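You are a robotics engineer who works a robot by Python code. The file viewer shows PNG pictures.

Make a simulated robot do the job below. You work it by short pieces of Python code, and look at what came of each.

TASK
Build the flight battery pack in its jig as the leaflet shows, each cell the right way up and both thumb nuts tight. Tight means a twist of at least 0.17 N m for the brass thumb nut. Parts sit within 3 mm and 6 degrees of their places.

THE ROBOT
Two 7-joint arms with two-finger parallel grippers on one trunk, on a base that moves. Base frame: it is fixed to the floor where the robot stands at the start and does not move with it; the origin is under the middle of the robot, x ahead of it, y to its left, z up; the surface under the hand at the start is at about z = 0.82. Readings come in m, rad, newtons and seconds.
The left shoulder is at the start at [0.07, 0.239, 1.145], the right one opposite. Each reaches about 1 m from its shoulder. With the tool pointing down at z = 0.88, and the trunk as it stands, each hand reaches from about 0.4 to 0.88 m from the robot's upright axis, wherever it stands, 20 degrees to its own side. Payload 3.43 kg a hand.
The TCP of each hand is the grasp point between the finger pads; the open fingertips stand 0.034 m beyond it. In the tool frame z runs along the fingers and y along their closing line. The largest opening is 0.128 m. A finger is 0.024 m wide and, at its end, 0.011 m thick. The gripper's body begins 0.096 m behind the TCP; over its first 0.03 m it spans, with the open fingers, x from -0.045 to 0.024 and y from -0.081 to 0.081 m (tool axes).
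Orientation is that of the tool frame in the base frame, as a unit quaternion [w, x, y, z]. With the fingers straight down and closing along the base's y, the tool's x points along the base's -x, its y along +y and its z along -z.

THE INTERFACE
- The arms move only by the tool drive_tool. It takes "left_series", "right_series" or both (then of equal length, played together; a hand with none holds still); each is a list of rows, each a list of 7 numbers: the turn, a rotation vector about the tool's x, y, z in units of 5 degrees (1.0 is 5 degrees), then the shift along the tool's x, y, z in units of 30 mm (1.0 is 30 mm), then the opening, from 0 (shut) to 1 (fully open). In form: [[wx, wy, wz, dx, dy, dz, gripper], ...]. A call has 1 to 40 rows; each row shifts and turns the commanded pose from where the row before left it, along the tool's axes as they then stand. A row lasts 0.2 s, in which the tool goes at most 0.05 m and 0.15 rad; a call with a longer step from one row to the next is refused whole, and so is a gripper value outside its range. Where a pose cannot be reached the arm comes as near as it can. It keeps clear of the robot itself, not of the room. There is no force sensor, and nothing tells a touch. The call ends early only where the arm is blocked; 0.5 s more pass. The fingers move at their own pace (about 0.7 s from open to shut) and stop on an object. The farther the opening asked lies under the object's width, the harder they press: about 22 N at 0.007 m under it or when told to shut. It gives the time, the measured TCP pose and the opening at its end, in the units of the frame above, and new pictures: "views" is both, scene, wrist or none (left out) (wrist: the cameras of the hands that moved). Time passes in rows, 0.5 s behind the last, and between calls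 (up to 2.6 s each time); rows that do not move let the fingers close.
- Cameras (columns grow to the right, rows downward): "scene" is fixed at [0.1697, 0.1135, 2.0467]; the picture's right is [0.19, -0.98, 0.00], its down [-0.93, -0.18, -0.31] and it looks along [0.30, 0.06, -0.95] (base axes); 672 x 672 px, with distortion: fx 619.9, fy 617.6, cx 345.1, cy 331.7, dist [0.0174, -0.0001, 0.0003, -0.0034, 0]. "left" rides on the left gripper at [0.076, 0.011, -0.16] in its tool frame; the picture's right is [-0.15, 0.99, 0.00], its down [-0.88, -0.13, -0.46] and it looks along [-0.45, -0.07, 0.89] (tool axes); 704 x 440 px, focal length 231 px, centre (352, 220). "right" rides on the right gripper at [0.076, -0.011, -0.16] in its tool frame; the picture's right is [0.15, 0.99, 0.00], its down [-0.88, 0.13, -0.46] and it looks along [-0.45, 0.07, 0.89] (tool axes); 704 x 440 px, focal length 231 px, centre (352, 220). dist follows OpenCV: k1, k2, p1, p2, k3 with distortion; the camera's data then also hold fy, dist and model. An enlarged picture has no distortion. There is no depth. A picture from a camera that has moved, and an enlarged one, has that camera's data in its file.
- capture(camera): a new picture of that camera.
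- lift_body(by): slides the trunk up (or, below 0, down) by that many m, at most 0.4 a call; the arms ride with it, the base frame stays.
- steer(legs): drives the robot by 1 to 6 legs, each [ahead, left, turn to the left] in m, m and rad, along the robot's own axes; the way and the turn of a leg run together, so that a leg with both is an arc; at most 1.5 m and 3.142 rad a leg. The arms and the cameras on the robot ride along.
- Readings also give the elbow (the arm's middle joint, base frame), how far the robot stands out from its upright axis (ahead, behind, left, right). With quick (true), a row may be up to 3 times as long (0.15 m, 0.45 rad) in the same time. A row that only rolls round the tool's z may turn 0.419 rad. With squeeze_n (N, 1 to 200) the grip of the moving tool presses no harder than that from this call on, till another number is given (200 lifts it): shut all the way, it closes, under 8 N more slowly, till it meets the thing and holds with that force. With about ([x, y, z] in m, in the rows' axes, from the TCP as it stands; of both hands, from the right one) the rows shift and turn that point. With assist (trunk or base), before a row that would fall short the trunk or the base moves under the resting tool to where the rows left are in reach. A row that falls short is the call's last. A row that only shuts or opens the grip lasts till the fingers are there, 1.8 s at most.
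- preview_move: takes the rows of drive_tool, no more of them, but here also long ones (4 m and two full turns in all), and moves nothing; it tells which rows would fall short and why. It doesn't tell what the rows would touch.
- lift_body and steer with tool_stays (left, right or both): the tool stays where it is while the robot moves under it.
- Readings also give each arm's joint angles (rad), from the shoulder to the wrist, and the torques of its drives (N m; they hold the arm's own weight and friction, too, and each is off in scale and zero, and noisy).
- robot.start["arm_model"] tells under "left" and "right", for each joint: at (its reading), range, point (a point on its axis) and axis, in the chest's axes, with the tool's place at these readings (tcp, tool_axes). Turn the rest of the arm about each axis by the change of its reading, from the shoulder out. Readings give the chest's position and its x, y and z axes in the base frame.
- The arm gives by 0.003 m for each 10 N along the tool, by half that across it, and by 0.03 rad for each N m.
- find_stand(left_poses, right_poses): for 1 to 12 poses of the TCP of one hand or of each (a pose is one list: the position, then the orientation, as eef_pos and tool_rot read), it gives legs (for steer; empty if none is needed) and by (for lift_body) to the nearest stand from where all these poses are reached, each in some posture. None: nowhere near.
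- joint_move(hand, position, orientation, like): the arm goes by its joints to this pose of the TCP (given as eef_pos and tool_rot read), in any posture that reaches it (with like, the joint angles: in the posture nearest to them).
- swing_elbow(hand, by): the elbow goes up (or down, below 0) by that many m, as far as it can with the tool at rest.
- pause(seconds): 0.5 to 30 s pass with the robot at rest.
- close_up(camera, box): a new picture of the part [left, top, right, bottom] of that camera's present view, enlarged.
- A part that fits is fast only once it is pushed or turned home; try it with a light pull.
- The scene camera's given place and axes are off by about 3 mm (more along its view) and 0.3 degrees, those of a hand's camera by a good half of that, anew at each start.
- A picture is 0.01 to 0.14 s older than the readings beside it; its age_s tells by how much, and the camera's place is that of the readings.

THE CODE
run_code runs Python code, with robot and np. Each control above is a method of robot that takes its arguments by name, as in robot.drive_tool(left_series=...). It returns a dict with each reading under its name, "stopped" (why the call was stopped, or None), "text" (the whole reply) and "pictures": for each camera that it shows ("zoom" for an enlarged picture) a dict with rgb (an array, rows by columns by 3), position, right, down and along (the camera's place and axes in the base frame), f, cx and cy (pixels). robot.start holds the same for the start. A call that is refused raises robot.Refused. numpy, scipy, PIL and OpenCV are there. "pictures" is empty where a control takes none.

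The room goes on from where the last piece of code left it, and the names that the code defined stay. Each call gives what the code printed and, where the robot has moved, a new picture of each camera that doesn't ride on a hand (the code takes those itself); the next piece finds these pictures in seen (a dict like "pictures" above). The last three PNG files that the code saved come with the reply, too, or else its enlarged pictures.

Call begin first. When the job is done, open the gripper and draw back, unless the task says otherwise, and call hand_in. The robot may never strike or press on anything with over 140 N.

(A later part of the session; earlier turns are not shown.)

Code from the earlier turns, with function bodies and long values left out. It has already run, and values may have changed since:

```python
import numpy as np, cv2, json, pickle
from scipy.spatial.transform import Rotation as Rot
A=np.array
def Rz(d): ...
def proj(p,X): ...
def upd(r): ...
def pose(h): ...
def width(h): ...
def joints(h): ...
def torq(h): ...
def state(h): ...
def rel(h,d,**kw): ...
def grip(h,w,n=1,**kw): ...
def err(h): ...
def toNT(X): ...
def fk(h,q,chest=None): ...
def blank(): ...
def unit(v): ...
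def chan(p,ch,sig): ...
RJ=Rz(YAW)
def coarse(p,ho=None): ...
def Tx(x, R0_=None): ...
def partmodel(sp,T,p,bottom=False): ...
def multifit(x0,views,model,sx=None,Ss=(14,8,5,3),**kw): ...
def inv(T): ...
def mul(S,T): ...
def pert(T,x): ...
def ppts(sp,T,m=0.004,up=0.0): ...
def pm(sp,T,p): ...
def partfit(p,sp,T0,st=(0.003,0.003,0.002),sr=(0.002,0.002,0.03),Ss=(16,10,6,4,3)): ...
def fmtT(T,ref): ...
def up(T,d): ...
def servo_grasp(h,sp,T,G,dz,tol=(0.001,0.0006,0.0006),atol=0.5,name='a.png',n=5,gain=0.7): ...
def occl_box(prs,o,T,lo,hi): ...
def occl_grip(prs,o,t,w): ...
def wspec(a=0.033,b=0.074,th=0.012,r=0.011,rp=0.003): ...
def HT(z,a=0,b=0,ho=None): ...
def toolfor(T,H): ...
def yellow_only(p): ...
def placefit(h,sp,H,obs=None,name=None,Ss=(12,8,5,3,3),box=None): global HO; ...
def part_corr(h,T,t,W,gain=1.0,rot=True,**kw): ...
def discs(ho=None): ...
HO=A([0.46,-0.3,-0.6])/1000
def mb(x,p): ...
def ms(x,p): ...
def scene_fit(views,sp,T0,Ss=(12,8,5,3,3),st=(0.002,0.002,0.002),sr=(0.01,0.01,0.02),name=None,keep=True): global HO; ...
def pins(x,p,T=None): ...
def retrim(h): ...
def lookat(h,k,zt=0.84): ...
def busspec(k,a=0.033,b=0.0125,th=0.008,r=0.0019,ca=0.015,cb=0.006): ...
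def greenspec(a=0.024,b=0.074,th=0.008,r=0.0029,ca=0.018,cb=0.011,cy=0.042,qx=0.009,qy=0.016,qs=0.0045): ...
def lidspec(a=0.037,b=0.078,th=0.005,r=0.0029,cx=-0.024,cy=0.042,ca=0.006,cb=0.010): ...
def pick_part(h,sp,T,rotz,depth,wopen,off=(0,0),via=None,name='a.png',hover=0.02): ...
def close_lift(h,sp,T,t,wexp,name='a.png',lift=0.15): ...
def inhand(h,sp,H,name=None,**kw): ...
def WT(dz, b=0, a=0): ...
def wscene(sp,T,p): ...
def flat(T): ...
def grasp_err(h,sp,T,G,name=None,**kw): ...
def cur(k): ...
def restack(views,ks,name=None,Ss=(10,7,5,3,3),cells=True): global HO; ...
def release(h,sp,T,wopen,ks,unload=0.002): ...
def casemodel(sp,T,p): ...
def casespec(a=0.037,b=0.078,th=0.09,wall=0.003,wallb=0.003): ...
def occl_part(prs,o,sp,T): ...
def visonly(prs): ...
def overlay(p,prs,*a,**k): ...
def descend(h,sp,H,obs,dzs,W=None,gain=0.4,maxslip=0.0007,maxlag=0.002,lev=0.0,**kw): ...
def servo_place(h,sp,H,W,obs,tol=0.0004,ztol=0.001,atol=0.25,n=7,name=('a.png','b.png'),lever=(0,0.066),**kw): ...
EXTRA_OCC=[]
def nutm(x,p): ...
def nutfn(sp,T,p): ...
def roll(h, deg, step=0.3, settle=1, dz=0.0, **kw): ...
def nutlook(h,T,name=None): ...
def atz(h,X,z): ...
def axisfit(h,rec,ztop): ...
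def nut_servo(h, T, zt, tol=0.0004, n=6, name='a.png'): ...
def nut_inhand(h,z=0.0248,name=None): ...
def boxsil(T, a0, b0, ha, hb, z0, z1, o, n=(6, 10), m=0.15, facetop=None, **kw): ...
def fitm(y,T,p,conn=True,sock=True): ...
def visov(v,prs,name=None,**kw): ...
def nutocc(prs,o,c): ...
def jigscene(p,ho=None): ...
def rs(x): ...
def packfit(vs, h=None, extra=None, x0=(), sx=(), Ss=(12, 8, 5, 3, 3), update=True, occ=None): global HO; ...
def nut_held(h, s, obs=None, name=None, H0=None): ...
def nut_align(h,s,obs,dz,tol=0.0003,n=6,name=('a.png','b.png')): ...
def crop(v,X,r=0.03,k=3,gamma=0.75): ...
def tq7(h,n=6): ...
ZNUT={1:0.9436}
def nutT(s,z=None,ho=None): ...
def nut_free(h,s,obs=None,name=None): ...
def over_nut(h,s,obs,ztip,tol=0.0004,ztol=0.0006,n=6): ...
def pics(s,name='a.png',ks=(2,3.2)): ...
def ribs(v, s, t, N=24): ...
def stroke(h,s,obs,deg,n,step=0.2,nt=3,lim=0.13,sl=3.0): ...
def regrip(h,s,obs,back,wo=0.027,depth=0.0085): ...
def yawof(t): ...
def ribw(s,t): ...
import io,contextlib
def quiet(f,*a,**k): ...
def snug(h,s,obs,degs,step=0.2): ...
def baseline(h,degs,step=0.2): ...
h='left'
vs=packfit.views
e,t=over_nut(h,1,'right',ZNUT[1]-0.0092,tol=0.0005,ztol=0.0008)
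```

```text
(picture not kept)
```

```python
grip(h,0,n=2); snug(h,1,'right',[7]*16); pics(1); blank()
```

```text
start yaw 160.5 rib world 14.6
  turned 7: yaw 153.7 rib world 14.8 (0.15) adv -0.2 sum -0.2 tq first -0.06 then 0.01 axis [  0.3  -0.1 932.1] w 0.0211 fit 0.44
  turned 7: yaw 146.7 rib world 10.7 (0.12) adv 4.1 sum 3.9 tq first -0.02 then -0.10 axis [ -0.1   0.2 932.1] w 0.0211 fit 0.42
  turned 7: yaw 139.6 rib world 11.0 (0.16) adv -0.3 sum 3.6 tq first -0.07 then -0.02 axis [  0.1  -0.1 931.9] w 0.021 fit 0.45
  turned 7: yaw 132.5 rib world 11.4 (0.09) adv -0.4 sum 3.2 tq first -0.12 then 0.05 axis [  0.   -0.  931.7] w 0.021 fit 0.42
  turned 7: yaw 125.6 rib world 10.3 (0.21) adv 1.2 sum 4.4 tq first -0.02 then -0.02 axis [ -0.    0.1 931.4] w 0.021 fit 0.40
  turned 7: yaw 118.7 rib world 8.4 (0.15) adv 1.8 sum 6.2 tq first -0.03 then 0.03 axis [  0.   -0.1 931.6] w 0.0209 fit 0.42
  turned 7: yaw 111.6 rib world 10.8 (0.12) adv -2.3 sum 3.9 tq first 0.00 then -0.06 axis [  0.    0.  931.7] w 0.0209 fit 0.37
  turned 7: yaw 104.8 rib world 8.3 (0.11) adv 2.5 sum 6.4 tq first 0.01 then 0.01 axis [  0.1   0.1 931.8] w 0.021 fit 0.50
  turned 7: yaw 97.7 rib world 7.7 (0.06) adv 0.5 sum 6.9 tq first -0.01 then 0.04 axis [  0.    0.1 931.8] w 0.021 fit 0.54
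  turned 7: yaw 90.6 rib world 6.3 (0.16) adv 1.4 sum 8.4 tq first 0.06 then -0.04 axis [  0.1   0.  931.6] w 0.0213 fit 0.52
  turned 7: yaw 83.6 rib world 6.5 (0.11) adv -0.3 sum 8.1 tq first 0.04 then 0.07 axis [ -0.1  -0.9 931.7] w 0.0213 fit 0.43
  turned 7: yaw 76.5 rib world 5.3 (0.15) adv 1.2 sum 9.3 tq first 0.04 then -0.05 axis [ -0.1  -0.5 931.8] w 0.0209 fit 0.36
  turned 7: yaw 69.7 rib world 5.5 (0.10) adv -0.2 sum 9.1 tq first -0.14 then -0.08 axis [ -0.1  -0.4 931.8] w 0.0208 fit 0.32
  turned 7: yaw 62.6 rib world 5.9 (0.11) adv -0.3 sum 8.8 tq first -0.04 then -0.04 axis [  0.    0.1 932. ] w 0.021 fit 0.45
  turned 7: yaw 56.0 rib world 3.8 (0.12) adv 2.1 sum 10.9 tq first -0.12 then -0.03 axis [  0.1   0.2 932. ] w 0.0208 fit 0.38
  turned 7: yaw 48.8 rib world 4.1 (0.14) adv -0.3 sum 10.6 tq first -0.02 then 0.01 axis [ -0.1  -0.1 931.9] w 0.0208 fit 0.42
mean first -0.031 +- 0.014
at 1037 s; pictures: scene, a.png, z.png
```

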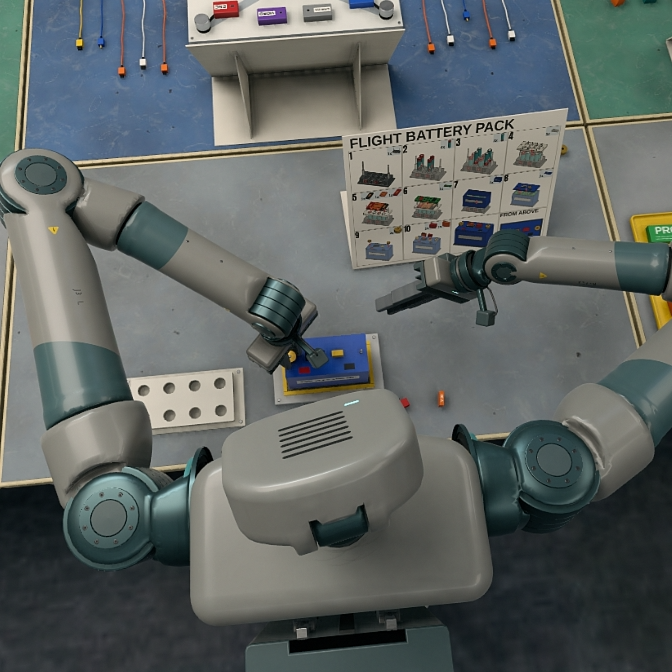

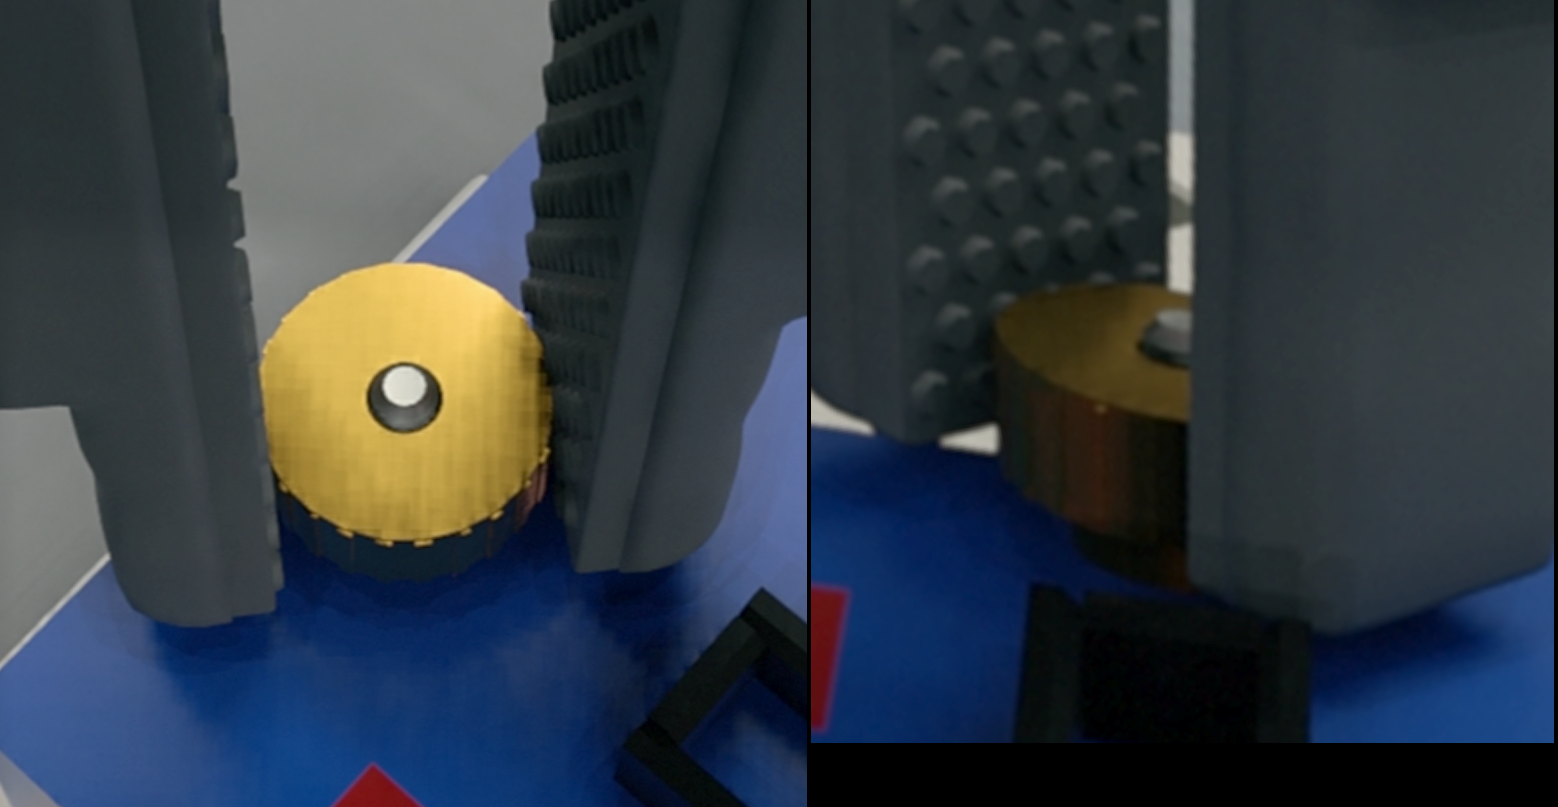

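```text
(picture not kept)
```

```python
h='left'
r=upd(robot.drive_tool(left_series=[[0,0,0,0,0,0,0.0]],squeeze_n=200)); print(r['text'][:200],width(h))
def regrip2(h,s,obs,back,depth=0.0092,wo=0.0255,base=None):
    grip(h,wo,n=2); rel(h,[0,0,0.015],step=0.005); roll(h,back,step=0.4,settle=2)
    if base: baseline(h,base,step=0.419); roll(h,sum(base),step=0.4,settle=2)
    e,t=quiet(over_nut,h,s,obs,ZNUT[s]+0.003,tol=0.0008,ztol=0.002)
    e,t=quiet(over_nut,h,s,obs,ZNUT[s]-depth,tol=0.0005,ztol=0.0008); print('open: rib world %.1f'%ribw(s,t)[0],np.round(e*1000,1))
    grip(h,0,n=2); assert 0.019<width(h)<0.023
regrip2(h,1,'right',160,base=[23.5]*12)
snug(h,1,'right',[23.5]*12,step=0.419); pics(1); blank()
```

```text
clock: 1037.5
left_eef_pos: [0.4492, 0.2745, 0.9647]
left_tool_rot: [-0.002, -0.541, 0.841, 0.002]
left_gripper_width: 0.0208
left_joint angles: [1.641, 0.339, -2.019, 2.424, -1.855, 1.248, -0.162]
le 0.0208
free-running first reading 0.104 +- 0.015 [-0.03  0.13  0.03  0.08  0.09  0.12  0.12  0.13  0.15  0.17  0.12  0.14]
open: rib world 3.6 [ -0.3  -0.1 931.6]
  start yaw -151.4 rib world 3.4
  turned 23.5: yaw -174.7 rib world 2.6 (0.15) adv 0.8 sum 0.8 tq first -0.14 then 0.00 axis [  0.3   0.1 931.6] w 0.0209 fit 0.40
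  turned 23.5: yaw 161.6 rib world 1.0 (0.16) adv 1.6 sum 2.4 tq first -0.01 then 0.08 axis [ -0.4   0.2 931.4] w 0.0209 fit 0.41
  turned 23.5: yaw 138.1 rib world 0.3 (0.11) adv 0.7 sum 3.1 tq first -0.05 then 0.05 axis [ -0.7   0.6 931.1] w 0.0208 fit 0.41
  turned 23.5: yaw 114.5 rib world 0.8 (0.12) adv -0.5 sum 2.6 tq first -0.03 then 0.01 axis [  0.    0.1 931.1] w 0.0209 fit 0.41
  turned 23.5: yaw 90.9 rib world 14.6 (0.12) adv 1.2 sum 3.8 tq first -0.06 then -0.01 axis [  0.1   0.  931. ] w 0.0208 fit 0.56
  turned 23.5: yaw 67.6 rib world 13.2 (0.09) adv 1.3 sum 5.1 tq first 0.05 then 0.03 axis [  0.1   0.1 931.1] w 0.0209 fit 0.44
  turned 23.5: yaw 44.0 rib world 12.4 (0.12) adv 0.9 sum 6.0 tq first -0.06 then -0.08 axis [ -0.3  -0.3 931.2] w 0.0208 fit 0.41
  turned 23.5: yaw 20.5 rib world 11.5 (0.13) adv 0.9 sum 6.9 tq first -0.02 then 0.08 axis [ -0.1   0.  931.2] w 0.0208 fit 0.38
  turned 23.5: yaw -3.0 rib world 11.8 (0.15) adv -0.3 sum 6.6 tq first 0.02 then -0.04 axis [ -0.2   0.1 931.5] w 0.0209 fit 0.30
  turned 23.5: yaw -26.3 rib world 11.4 (0.18) adv 0.4 sum 7.0 tq first 0.03 then 0.02 axis [ -0.1   0.2 931.7] w 0.0208 fit 0.31
  turned 23.5: yaw -49.9 rib world 10.7 (0.14) adv 0.7 sum 7.6 tq first -0.03 then 0.07 axis [ -0.4   0.6 931.8] w 0.0209 fit 0.30
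  turned 23.5: yaw -73.4 rib world 9.7 (0.16) adv 1.0 sum 8.7 tq first 0.02 then 0.07 axis [  0.1  -0.1 931.8] w 0.0208 fit 0.38
mean first -0.023 +- 0.014
at 1081 s; pictures: scene, a.png, z.png
```

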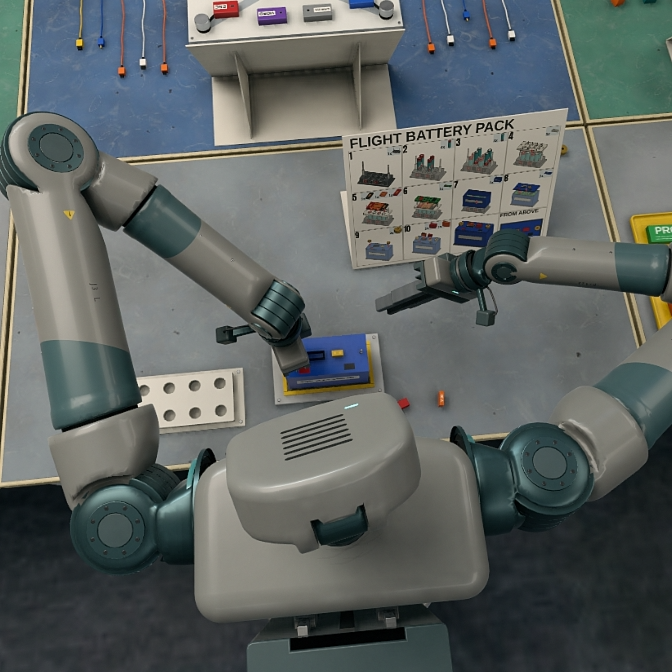

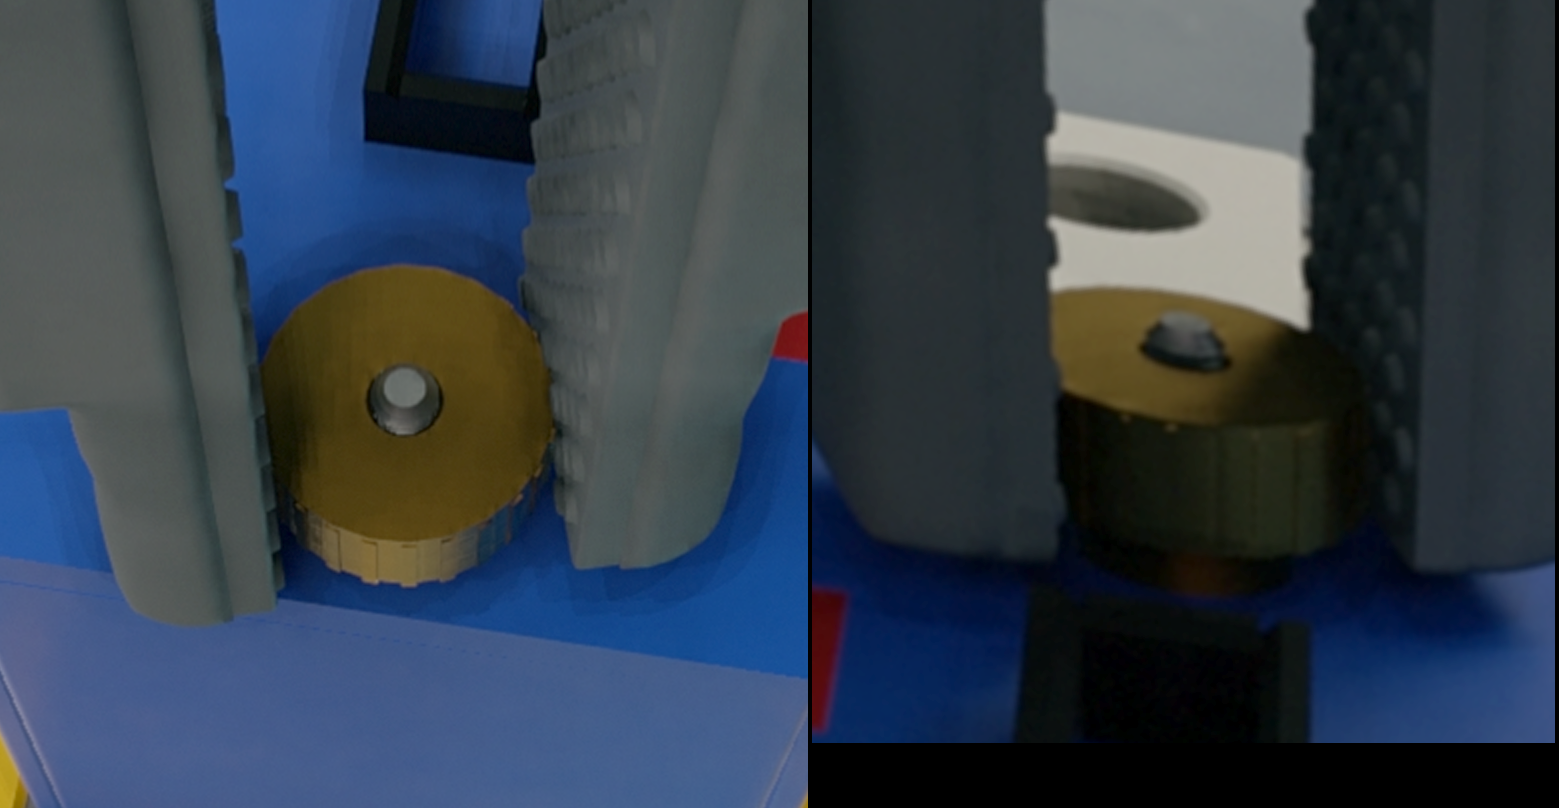

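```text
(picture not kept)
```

```python
def tqseries(h,degs,step=0.419,nt=2,**kw):
    Q=[];J=[]
    for d in degs:
        r=roll(h,-d,step=step,settle=0,**kw); q=[r[h+'_joint torques'][6]]; j=[err(h)[1][2]]; c=[r['clock']]
        for i in range(nt): r=upd(robot.pause(seconds=0.5)); q.append(r[h+'_joint torques'][6]); j.append(err(h)[1][2]); c.append(r['clock'])
        Q.append(q); J.append(j)
    Q=A(Q); J=A(J); print('tq',np.round(Q.mean(0),3),'+-',np.round(Q.std(0)/np.sqrt(len(Q)),3),'yaw err',np.round(J.mean(0),2),'dt',np.round(np.diff(c),2),'w',width(h)); return Q
h='left'
regrip2(h,1,'right',282)
for sq in (200,11,7,200):
    grip(h,0.0255,n=2); grip(h,0,n=3,squeeze_n=sq); upd(robot.pause(seconds=1.0)); print('squeeze',sq,end=' ')
    tqseries(h,[5]*14)
    e,t=quiet(nut_free,h,1,'right'); print('   rib world %.1f'%ribw(1,t)[0],np.round(e*1000,1))
blank()
```

```text
open: rib world 10.4 [ -0.1   0.  931.5]
squeeze 200 tq [-0.02   0.016  0.031] +- [0.017 0.014 0.015] yaw err [-0.14 -0.31 -0.34] dt [0.5 0.5] w 0.0206
   rib world 5.9 [  0.5  -0.4 931.1]
squeeze 11 tq [0.021 0.038 0.068] +- [0.012 0.011 0.012] yaw err [-0.26 -0.36 -0.36] dt [0.5 0.5] w 0.0212
   rib world 2.9 [ -0.1  -0.4 931.3]
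squeeze 7 tq [0.041 0.077 0.065] +- [0.017 0.015 0.015] yaw err [-0.31 -0.38 -0.39] dt [0.5 0.5] w 0.0213
   rib world 2.2 [  0.4   0.1 931.6]
squeeze 200 tq [-0.041  0.021  0.064] +- [0.012 0.012 0.018] yaw err [-0.08 -0.27 -0.28] dt [0.5 0.5] w 0.021
   rib world 10.5 [  0.1   0.1 932. ]
at 1200 s; pictures: scene, z.png
```

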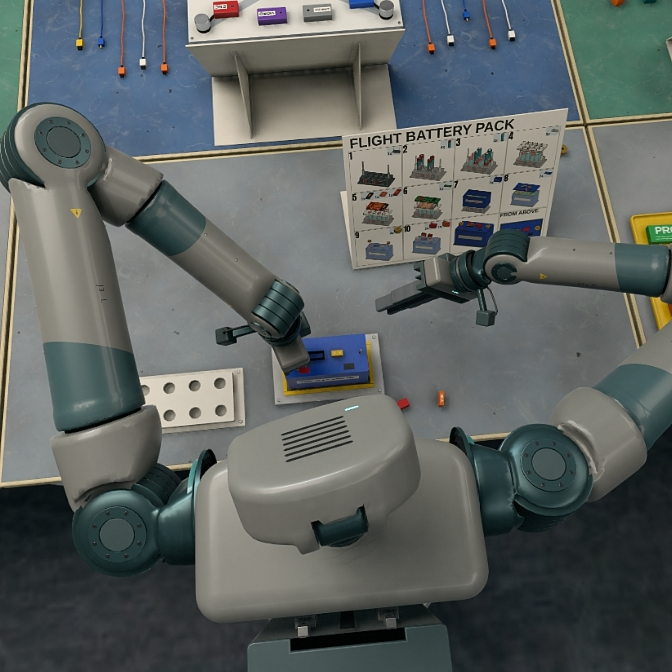

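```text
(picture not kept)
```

```python
h='left'
grip(h,0.0255,n=2); roll(h,-14,settle=1); rel(h,[0,0,0.005],step=0.003,settle=2)
e,t=quiet(over_nut,h,1,'right',0.9372,tol=0.0005,ztol=0.0005); print(np.round(e*1000,2),yawof(t)); state(h)
def tqs(h,n=4):
    return np.mean([upd(robot.pause(seconds=0.5))[h+'_joint torques'] for i in range(n)],0)
def jac(h):
    q=joints(h); p0,R_,_=fk(h,q); J=np.zeros((6,7))
    for i in range(7):
        d=q.copy(); d[i]+=1e-5; p1,R1,_=fk(h,d); J[:3,i]=(p1-p0)/1e-5; J[3:,i]=Rot.from_matrix(R1@R_.T).as_rotvec()/1e-5
    return J
grip(h,0,n=2); e,t=quiet(nut_free,h,1,'right'); z0=e[2]; tq0=tqs(h,8); Jz=jac(h)[2]; print('start',np.round(e*1000,2),np.round(tq0,2),np.round(Jz,3))
zc=z0
for k in range(8):
    r=rel(h,[0,0,-0.0015],step=0.003,settle=0); zc-=0.0015; d=torq(h)-tq0; zr=pose(h)[0][2]-0.034
    e,t=quiet(nut_free,h,1,'right'); F=-(d@Jz)/(Jz@Jz)
    print('cmd %.1f tips %.2f (reading %.1f) lag %.2f'%(zc*1000,e[2]*1000,zr*1000,(e[2]-zc)*1000),'F by torques %.1f'%F,np.round(d,2),'w',width(h))
    if e[2]<0.9325 or e[2]-zc>0.010: break
rel(h,[0,0,e[2]-zc-0.0005],step=0.002,settle=2); e,t=nut_free(h,1,'right'); pics(1); blank()
```

```text
[  0.28  -0.02 937.04] -85.35867954787176
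left p [0.4496 0.2742 0.9713] ypr [-68.81  -0.09   0.06] w 0.0252 q [ 1.94  0.2  -2.25  2.45 -1.81  0.92 -2.42]
start [  0.06  -0.12 937.23] [22.15  0.39  5.49 -0.38 -0.06  0.3   0.14] [ 0.277  0.062  0.21   0.04  -0.001  0.001 -0.   ]
cmd 935.7 tips 937.25 (reading 937.4) lag 1.53 F by torques 4.3 [-1.72 -0.2  -0.19 -0.31 -0.17 -0.08  0.01] w 0.021
cmd 934.2 tips 937.32 (reading 937.4) lag 3.09 F by torques 8.0 [-3.07 -1.4  -0.29 -0.39 -0.01 -0.57 -0.05] w 0.021
cmd 932.7 tips 937.03 (reading 937.2) lag 4.30 F by torques 11.1 [-3.77 -0.94 -1.23 -1.07 -0.28 -0.78  0.01] w 0.021
cmd 931.2 tips 935.11 (reading 934.8) lag 3.89 F by torques 9.9 [-3.17 -0.13 -1.68 -0.38 -0.19 -0.49  0.06] w 0.0206
cmd 929.7 tips 933.86 (reading 933.7) lag 4.13 F by torques 12.1 [-3.5  -1.34 -2.05 -1.09 -0.17 -0.24 -0.01] w 0.0206
cmd 928.2 tips 932.75 (reading 932.4) lag 4.53 F by torques 10.2 [-3.1  -0.93 -1.51 -1.28 -0.15 -0.18  0.07] w 0.0206
cmd 926.7 tips 931.67 (reading 930.8) lag 4.95 F by torques 11.6 [-3.03 -1.44 -2.35 -0.94 -0.19 -0.15  0.04] w 0.0206
nut top 941.08 axis-post [ 0.08 -0.45] tips z 931.4 tilt [0.07 0.24] fit 0.34/201 0.31/439 dx 1.5 HO [ 0.09  0.46 -6.79] err [ 0.4 -2.2  0.4] J7 -2.42 tq7 0.2 w 0.0211
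at 1212 s; pictures: scene, a.png, z.png
```

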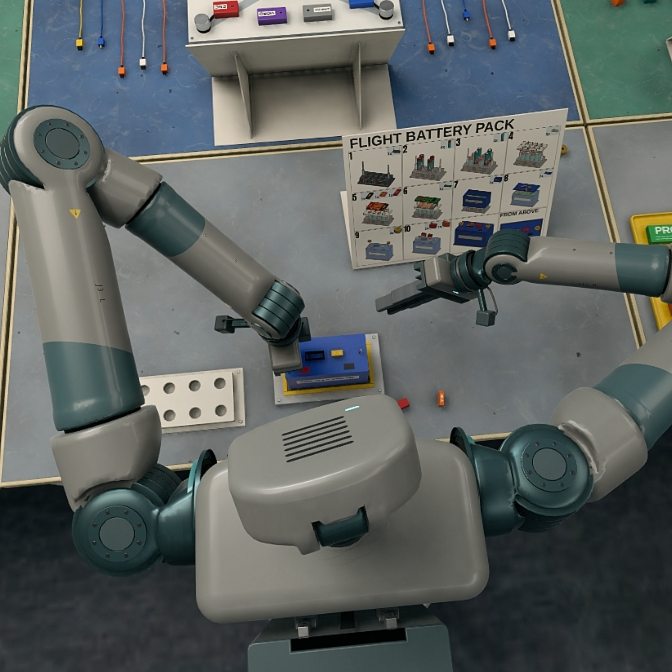

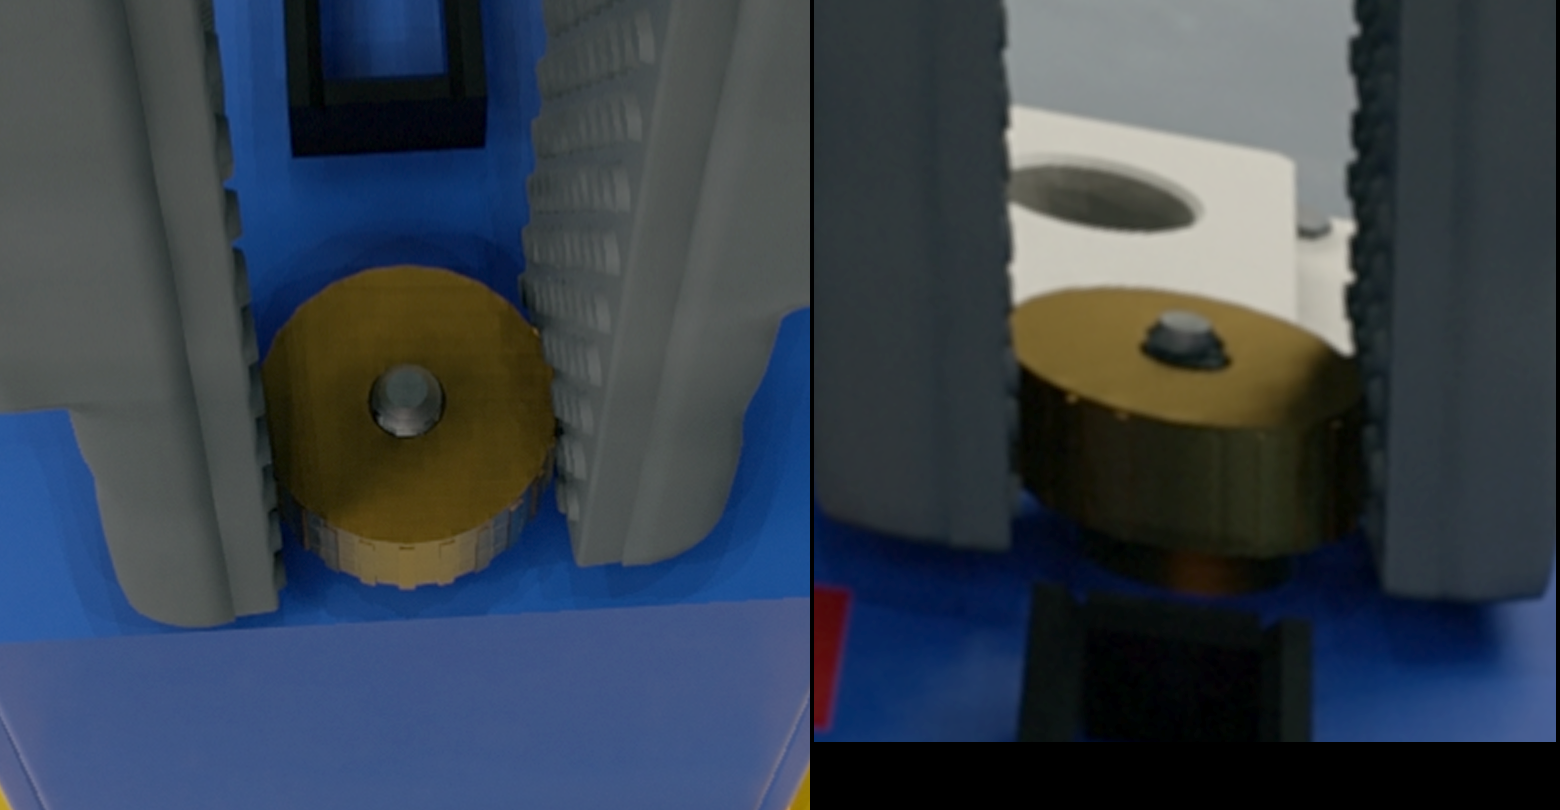

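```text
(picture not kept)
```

```python
h='left'
e,t=quiet(nut_free,h,1,'right'); z0=e[2]; tq0=tqs(h,8); Jz=jac(h)[2]; print('start',np.round(e*1000,2),np.round(tq0,2))
zc=z0
for dz in [0.002,0.0015]+[0.0008]*8:
    r=rel(h,[0,0,-dz],step=0.003,settle=0); zc-=dz; d=torq(h)-tq0; zr=pose(h)[0][2]-0.034
    e,t=quiet(nut_free,h,1,'right'); F=-(d@Jz)/(Jz@Jz)
    print('cmd %.1f tips %.2f (reading %.1f) lag %.2f'%(zc*1000,e[2]*1000,zr*1000,(e[2]-zc)*1000),'F by torques %.1f'%F,np.round(d,2),'w',width(h))
    if e[2]<0.9288 or e[2]-zc>0.009: break
rel(h,[0,0,e[2]-zc],step=0.002,settle=2); e,t=nut_free(h,1,'right'); pics(1); blank()
print({k:(v if len(str(v))<300 else '...') for k,v in robot.start.items() if k not in('pictures','text')})
```

```text
start [  0.07  -0.44 931.45] [22.74  1.52  4.66 -0.05  0.16  0.8   0.17]
cmd 929.4 tips 931.40 (reading 930.6) lag 1.96 F by torques 5.1 [-2.19 -0.3  -0.09 -0.2   0.15 -0.16 -0.04] w 0.0211
cmd 927.9 tips 931.35 (reading 930.6) lag 3.40 F by torques 9.4 [-3.4  -1.92 -0.48 -0.92 -0.4  -0.39 -0.05] w 0.0211
cmd 927.1 tips 931.40 (reading 930.5) lag 4.25 F by torques 10.4 [-3.59 -1.66 -0.72 -1.74 -0.54 -0.38 -0.01] w 0.0211
cmd 926.3 tips 930.03 (reading 930.4) lag 3.68 F by torques 10.2 [-3.34 -1.68 -1.14 -0.75 -0.49 -0.6   0.05] w 0.0214
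cmd 925.5 tips 929.93 (reading 930.3) lag 4.39 F by torques 11.4 [-3.73 -2.32 -1.17 -0.64 -0.43 -0.68 -0.05] w 0.0208
cmd 924.7 tips 928.58 (reading 928.2) lag 3.84 F by torques 11.7 [-4.34 -1.86 -0.62 -1.05 -0.4  -0.65  0.  ] w 0.0211
nut top 941.14 axis-post [ 0.11 -0.56] tips z 928.5 tilt [0.06 0.2 ] fit 0.32/205 0.33/434 dx 1.9 HO [ 0.17  0.64 -5.96] err [ 0.3 -2.6  0.8] J7 -2.41 tq7 0.21 w 0.0209
{'stopped': None, 'clock': 0.0, 'left_eef_pos': [0.3713, 0.5434, 1.1155], 'left_tool_rot': [0.0, 0.0, 1.0, 0.0], 'left_gripper_width': 0.1279, 'left_joint angles': [0.323, 2.03, -0.115, 2.007, 2.061, -1.588, 0.339], 'left_joint torques': [4.92, 18.77, 8.5, -5.24, 0.12, -0.17, 0.05], 'left_elbow': [0.0424, 0.6269, 1.332], 'right_eef_pos': [0.4403, 0.0364, 1.1759], 'right_tool_rot': [-0.001, 0.0, 1.0, -0.001], 'right_gripper_width': 0.1279, 'right_joint angles': [1.803, 0.124, -1.072, 1.805, -1.192, 2.009, -1.316], 'right_joint torques': [25.71, 1.5, 7.91, -1.43, -0.13, -0.05, 0.07], 'right_elbow': [0.4832, -0.2645, 1.2591], 'trunk travel left (down, up)': [-0.625, 0.315], 'robot x, y, heading': [0.0015, 0.0007, -0.001], 'stands out': [0.561, 0.299, 0.71, 0.334], 'chest position': [0.0028, 0.0018, 1.144], 'chest axes': [[1.0, 0.0, -0.0029], [0.0, 1.0, -0.0021], [0.0029, 0.0021, 1.0]], 'arm_model': '...'}
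at 1219 s; pictures: scene, a.png, z.png
```

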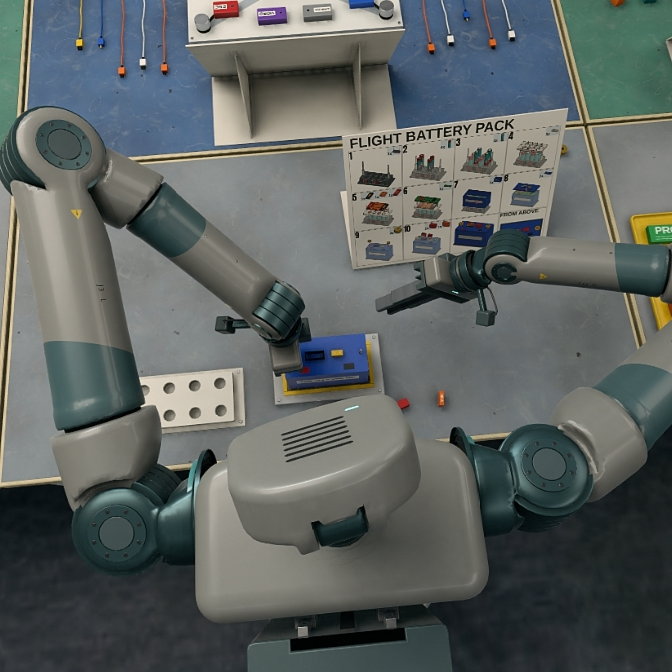

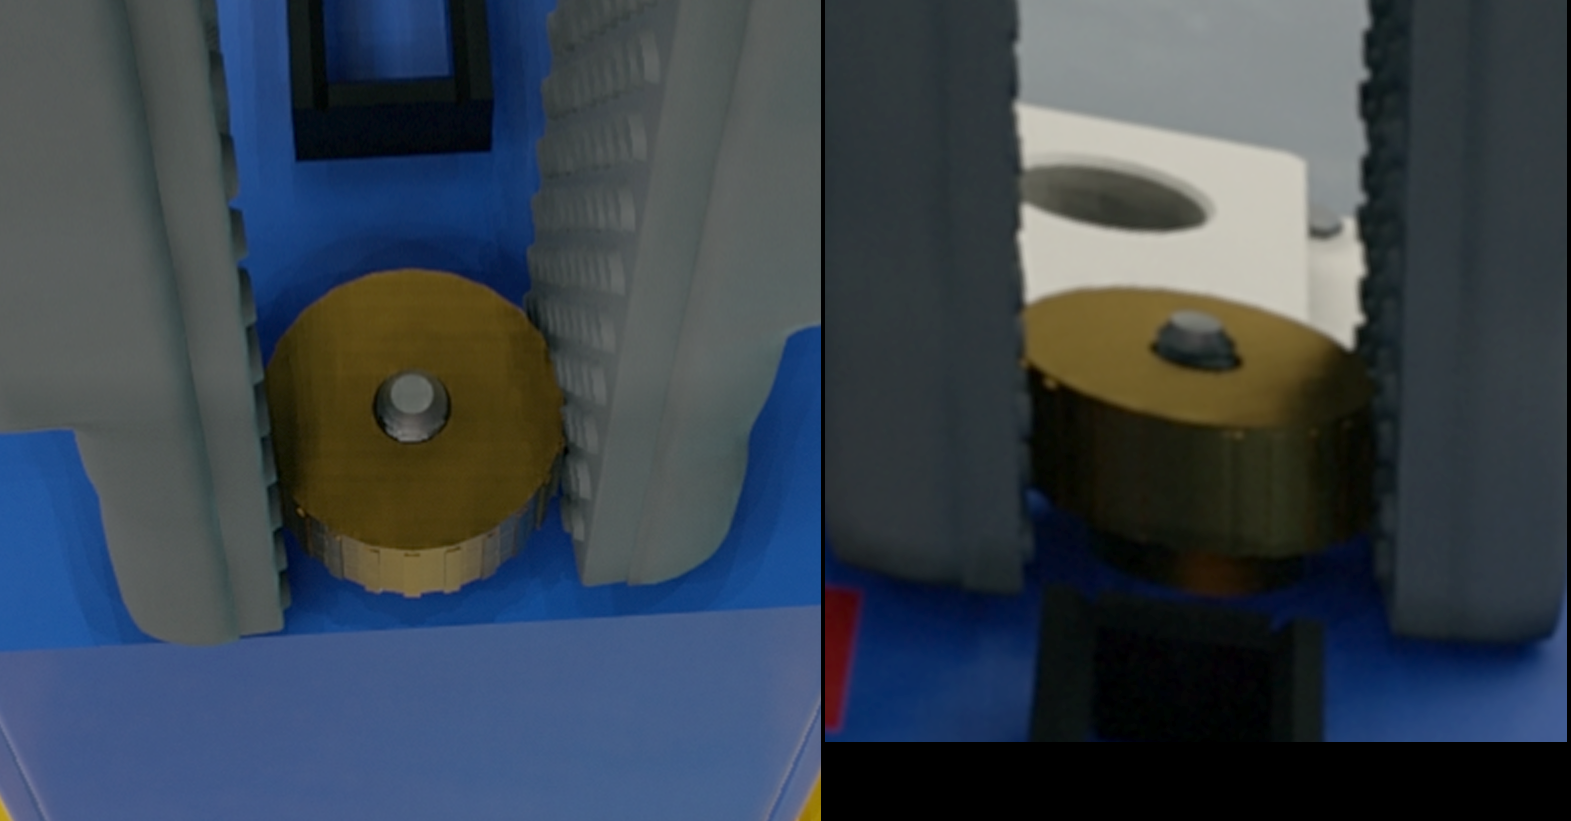

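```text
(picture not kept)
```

```python
h='left'
grip(h,0.0255,n=2); rel(h,[0,0,0.018],step=0.005); roll(h,225,step=0.4,settle=1); grip(h,0.014,n=2)
e,t=over_nut(h,1,'right',0.9445,tol=0.0004,ztol=0.0008); print(yawof(t))
tq0=tqs(h,8); J0=jac(h); zc=e[2]; PRESS=dict(tq0=tq0,J=J0,zc=zc)
def wrench(h,d): return -np.linalg.lstsq(np.vstack([PRESS['J'].T,np.diag([0,0,0,1,1,1])*1.0]),np.r_[d,np.zeros(6)],rcond=None)[0]
def press(h,s,obs,dzs,gain=0.0):
    e=None
    for dz in dzs:
        d=A([0,0,-dz])
        if e is not None: d[:2]=-e[:2]*gain
        rel(h,RJ@d,step=0.003,settle=1); PRESS['zc']-=dz; W=wrench(h,torq(h)-PRESS['tq0']); e,t=quiet(nut_free,h,s,obs)
        print('tips %.2f lag %.2f'%(e[2]*1000,(e[2]-PRESS['zc'])*1000),'axis',np.round(e[:2]*1000,2),'tilt',np.round(np.degrees(toNT(-t[1][:,2])[:2]),2),'force on tool',np.round(toNT(W[:3]),1),'w',width(h),'nut %.2f'%(ZNUT[s]*1000),packfit.txt)
        if e[2]<ZNUT[s]-0.002 or np.abs(e[:2]).max()>0.0025: print('HALT'); break
    return e,t
e,t=press(h,1,'right',[0.002,0.002,0.002,0.002,0.002]); pics(1); blank()
```

```text
nut top 941.86 axis-post [ 0.3  -0.69] tips z 945.0 tilt [-0.   -0.16] fit 0.40/404 0.32/397 dx 1.4 HO [ 0.1   0.53 -4.69] err [-0.6 -1.4  0.6] J7 1.41 tq7 0.07 w 0.0137
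nut top 941.86 axis-post [-0.5  -0.47] tips z 945.3 tilt [-0.02 -0.14] fit 0.42/406 0.31/395 dx 1.5 HO [ 0.1   0.48 -4.81] err [-0.5 -2.8  0.5] J7 1.41 tq7 0.12 w 0.0137
nut top 941.93 axis-post [-0.27 -0.3 ] tips z 944.8 tilt [-0.01 -0.16] fit 0.43/404 0.30/395 dx 1.5 HO [ 0.12  0.46 -4.99] err [-0.7 -2.9  0.4] J7 1.41 tq7 0.01 w 0.0137
nut top 941.86 axis-post [-0.06 -0.1 ] tips z 944.1 tilt [-0.   -0.15] fit 0.45/403 0.33/396 dx 1.5 HO [ 0.12  0.46 -4.99] err [ 0.3 -1.   0.5] J7 1.41 tq7 0.11 w 0.0137
139.46632481763766
tips 942.97 lag 0.83 axis [0.29 0.18] tilt [-0.   -0.17] force on tool [-0.1 -1.4  1.7] w 0.0137 nut 941.82 fit 0.42/400 0.33/394 dx 1.5 HO [ 0.1   0.45 -4.64]
tips 940.98 lag 0.84 axis [-0.49  0.67] tilt [ 0.02 -0.15] force on tool [ 0.6 -1.4 -0. ] w 0.0136 nut 941.83 fit 0.42/413 0.31/397 dx 1.5 HO [ 0.08  0.46 -4.44]
tips 940.96 lag 2.82 axis [-0.57  0.64] tilt [-0.02 -0.08] force on tool [-0.5 -0.9  7.2] w 0.0136 nut 941.89 fit 0.44/417 0.32/398 dx 1.5 HO [ 0.07  0.49 -4.31]
tips 941.03 lag 4.89 axis [-0.56  0.59] tilt [ 0.02 -0.06] force on tool [ 0.6 -0.3 14.9] w 0.0138 nut 941.92 fit 0.40/410 0.31/395 dx 1.6 HO [ 0.07  0.41 -4.62]
tips 941.03 lag 6.89 axis [-0.56  0.59] tilt [ 0.01 -0.03] force on tool [-1.1  0.2 22.1] w 0.0138 nut 941.83 fit 0.42/409 0.31/395 dx 1.6 HO [ 0.07  0.38 -4.5 ]
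at 1234 s; pictures: scene, a.png, z.png
```

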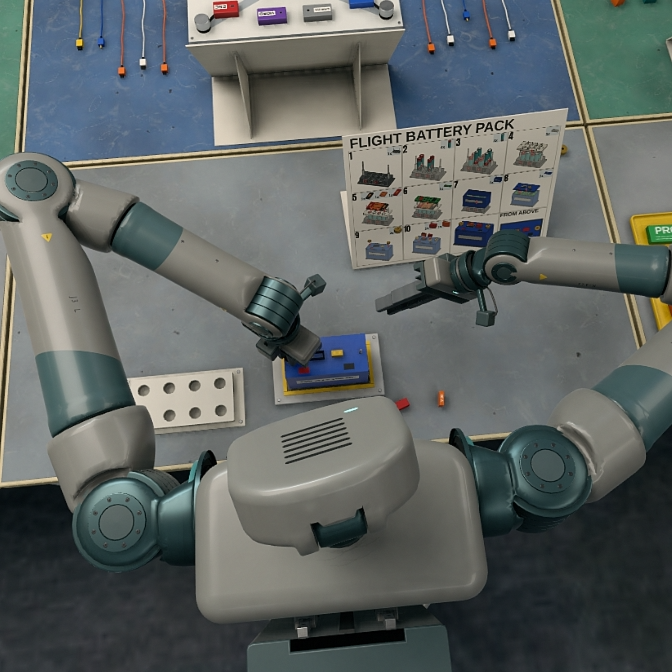

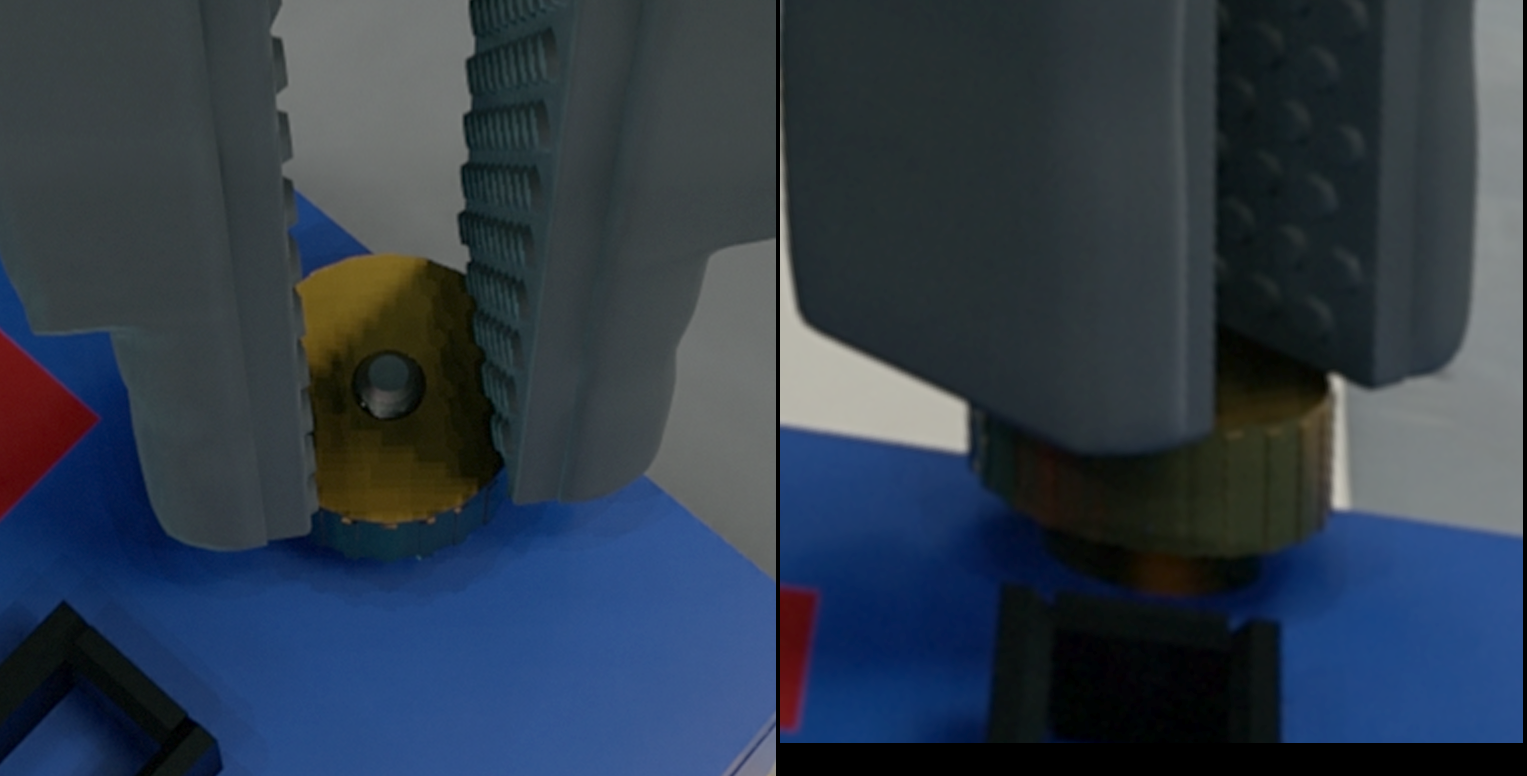

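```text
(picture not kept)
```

```python
def ribs(v,s,t,N=24):
    c=nutT(s,0.9414)[0] if ZNUT[s]<0.942 and v['w']<0.018 else nutT(s)[0]; x=t[1][:,0]; im=chan(v,'rgb',0.6); out=[]
    for a0,dz,span in ((0,-0.0096,50),(180,0,60)):
        if v['w']<0.018: span=30
        ang=np.arange(-span,span+.1,0.5)+a0; D=A([Rz(a)@x for a in ang]); D[:,2]=0; D=unit(D)
        rr=np.arange(0.0100,0.0124,0.00005); P=(c+A([0,0,dz]))[None,None]+rr[None,:,None]*D[:,None,:]
        u=(proj(v,P.reshape(-1,3))-0.5).reshape(len(ang),len(rr),2).astype(np.float32); pr=cv2.remap(im,u[...,0],u[...,1],cv2.INTER_LINEAR)
        g=np.sqrt((np.diff(pr,axis=1)**2).sum(2))**3; r=(g*rr[:-1]).sum(1)/g.sum(1); r=r-np.polyval(np.polyfit(ang-a0,r,4 if span>40 else 2),ang-a0)
        out.append((r*np.exp(1j*np.radians(ang)*N)).mean()*2000)
    return [(round(float(np.degrees(np.angle(z))/N),1),round(float(abs(z)),3)) for z in out]
def pturn(h,s,obs,degs,step=0.2):
    e,t=quiet(nut_free,h,s,obs); w0=ribw(s,t)[0]; print('  start yaw %.1f'%yawof(t),'rib world %.1f'%w0); Q=[]; tot=0; Y=[]
    for d in degs:
        r=roll(h,-d,step=step,settle=0); q0=r[h+'_joint torques'][6]; ye=err(h)[1][2]; W=wrench(h,torq(h)-PRESS['tq0']); e,t=quiet(nut_free,h,s,obs); w,ph,a=ribw(s,t)
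        adv=(w0-w+4)%15-4; w0=w; tot+=adv; Q.append(q0); Y.append(ye)
        print('  yaw %.1f'%yawof(t),'rib %.1f (%.2f) adv %.1f sum %.1f'%(w,a,adv,tot),'tq %.2f yawerr %.2f'%(q0,ye),'axis',np.round(e*1000,1),'F',np.round(toNT(W[:3]),0),'w',width(h),'fit %.2f'%max(packfit.med),np.round(HO*1000,1))
        if np.abs(e[:2]).max()>0.0025 or e[2]<0.9395: print('HALT'); break
    print('mean first %.3f +- %.3f'%(np.mean(Q),np.std(Q)/np.sqrt(len(Q))),'yaw err %.2f'%np.mean(Y)); return e,t
e,t=pturn(h,1,'right',[5]*8); pics(1); blank()
```

```text
start yaw 139.5 rib world 10.3
  yaw 134.8 rib 9.2 (0.10) adv 1.1 sum 1.1 tq -0.07 yawerr -0.24 axis [ -0.4   0.1 940.9] F [ 1. -0. 19.] w 0.0137 fit 0.48 [ 0.2  0.5 -4.7]
  yaw 129.8 rib 9.9 (0.14) adv -0.7 sum 0.4 tq -0.08 yawerr -0.10 axis [ -0.3  -0.  940.9] F [-5. -1. 20.] w 0.0137 fit 0.38 [ 0.   0.5 -3.6]
  yaw 124.9 rib 8.6 (0.15) adv 1.3 sum 1.7 tq -0.06 yawerr -0.18 axis [ -0.3  -0.  940.9] F [-2.  3. 22.] w 0.0137 fit 0.46 [-0.   0.5 -3.2]
  yaw 119.9 rib 7.7 (0.13) adv 0.9 sum 2.6 tq 0.01 yawerr -0.07 axis [ -0.   -0.1 941. ] F [-3.  2. 22.] w 0.0138 fit 0.48 [-0.   0.5 -3. ]
  yaw 114.7 rib 7.8 (0.20) adv -0.1 sum 2.5 tq -0.03 yawerr -0.31 axis [  0.4  -0.2 941.1] F [-2.  1. 20.] w 0.0141 fit 0.42 [-0.1  0.6 -1.6]
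  yaw 109.9 rib 6.5 (0.06) adv 1.3 sum 3.8 tq 0.02 yawerr -0.03 axis [  0.6  -0.6 941.3] F [ 1.  1. 21.] w 0.014 fit 0.50 [-0.2  0.6 -1.6]
  yaw 104.9 rib 7.2 (0.07) adv -0.7 sum 3.1 tq -0.07 yawerr -0.05 axis [  0.7  -0.9 941.5] F [-1.  1. 20.] w 0.0135 fit 0.59 [-0.2  0.6 -1.6]
  yaw 99.9 rib 6.4 (0.18) adv 0.8 sum 3.9 tq 0.01 yawerr -0.08 axis [  0.4  -0.7 941.3] F [-0. -1. 21.] w 0.0135 fit 0.56 [-0.2  0.6 -1.6]
mean first -0.034 +- 0.014 yaw err -0.13
at 1240 s; pictures: scene, a.png, z.png
```

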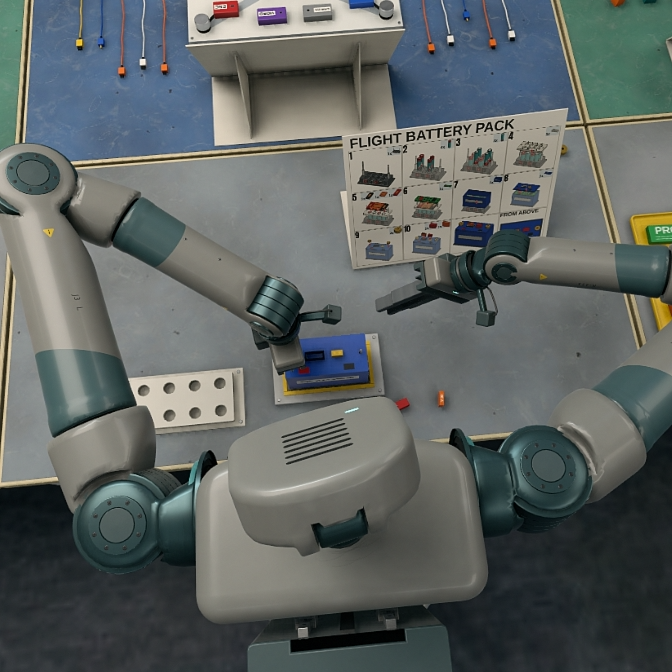

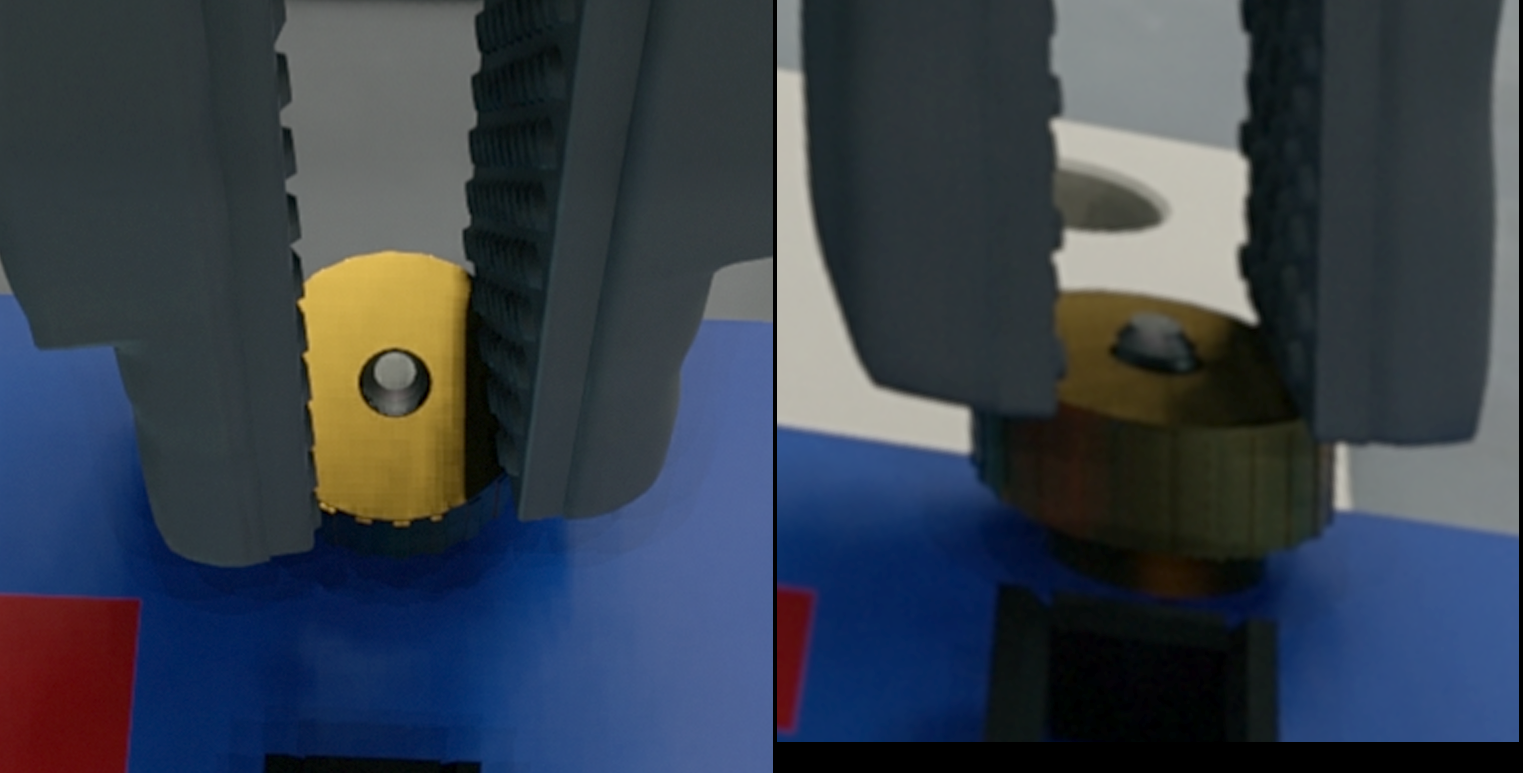

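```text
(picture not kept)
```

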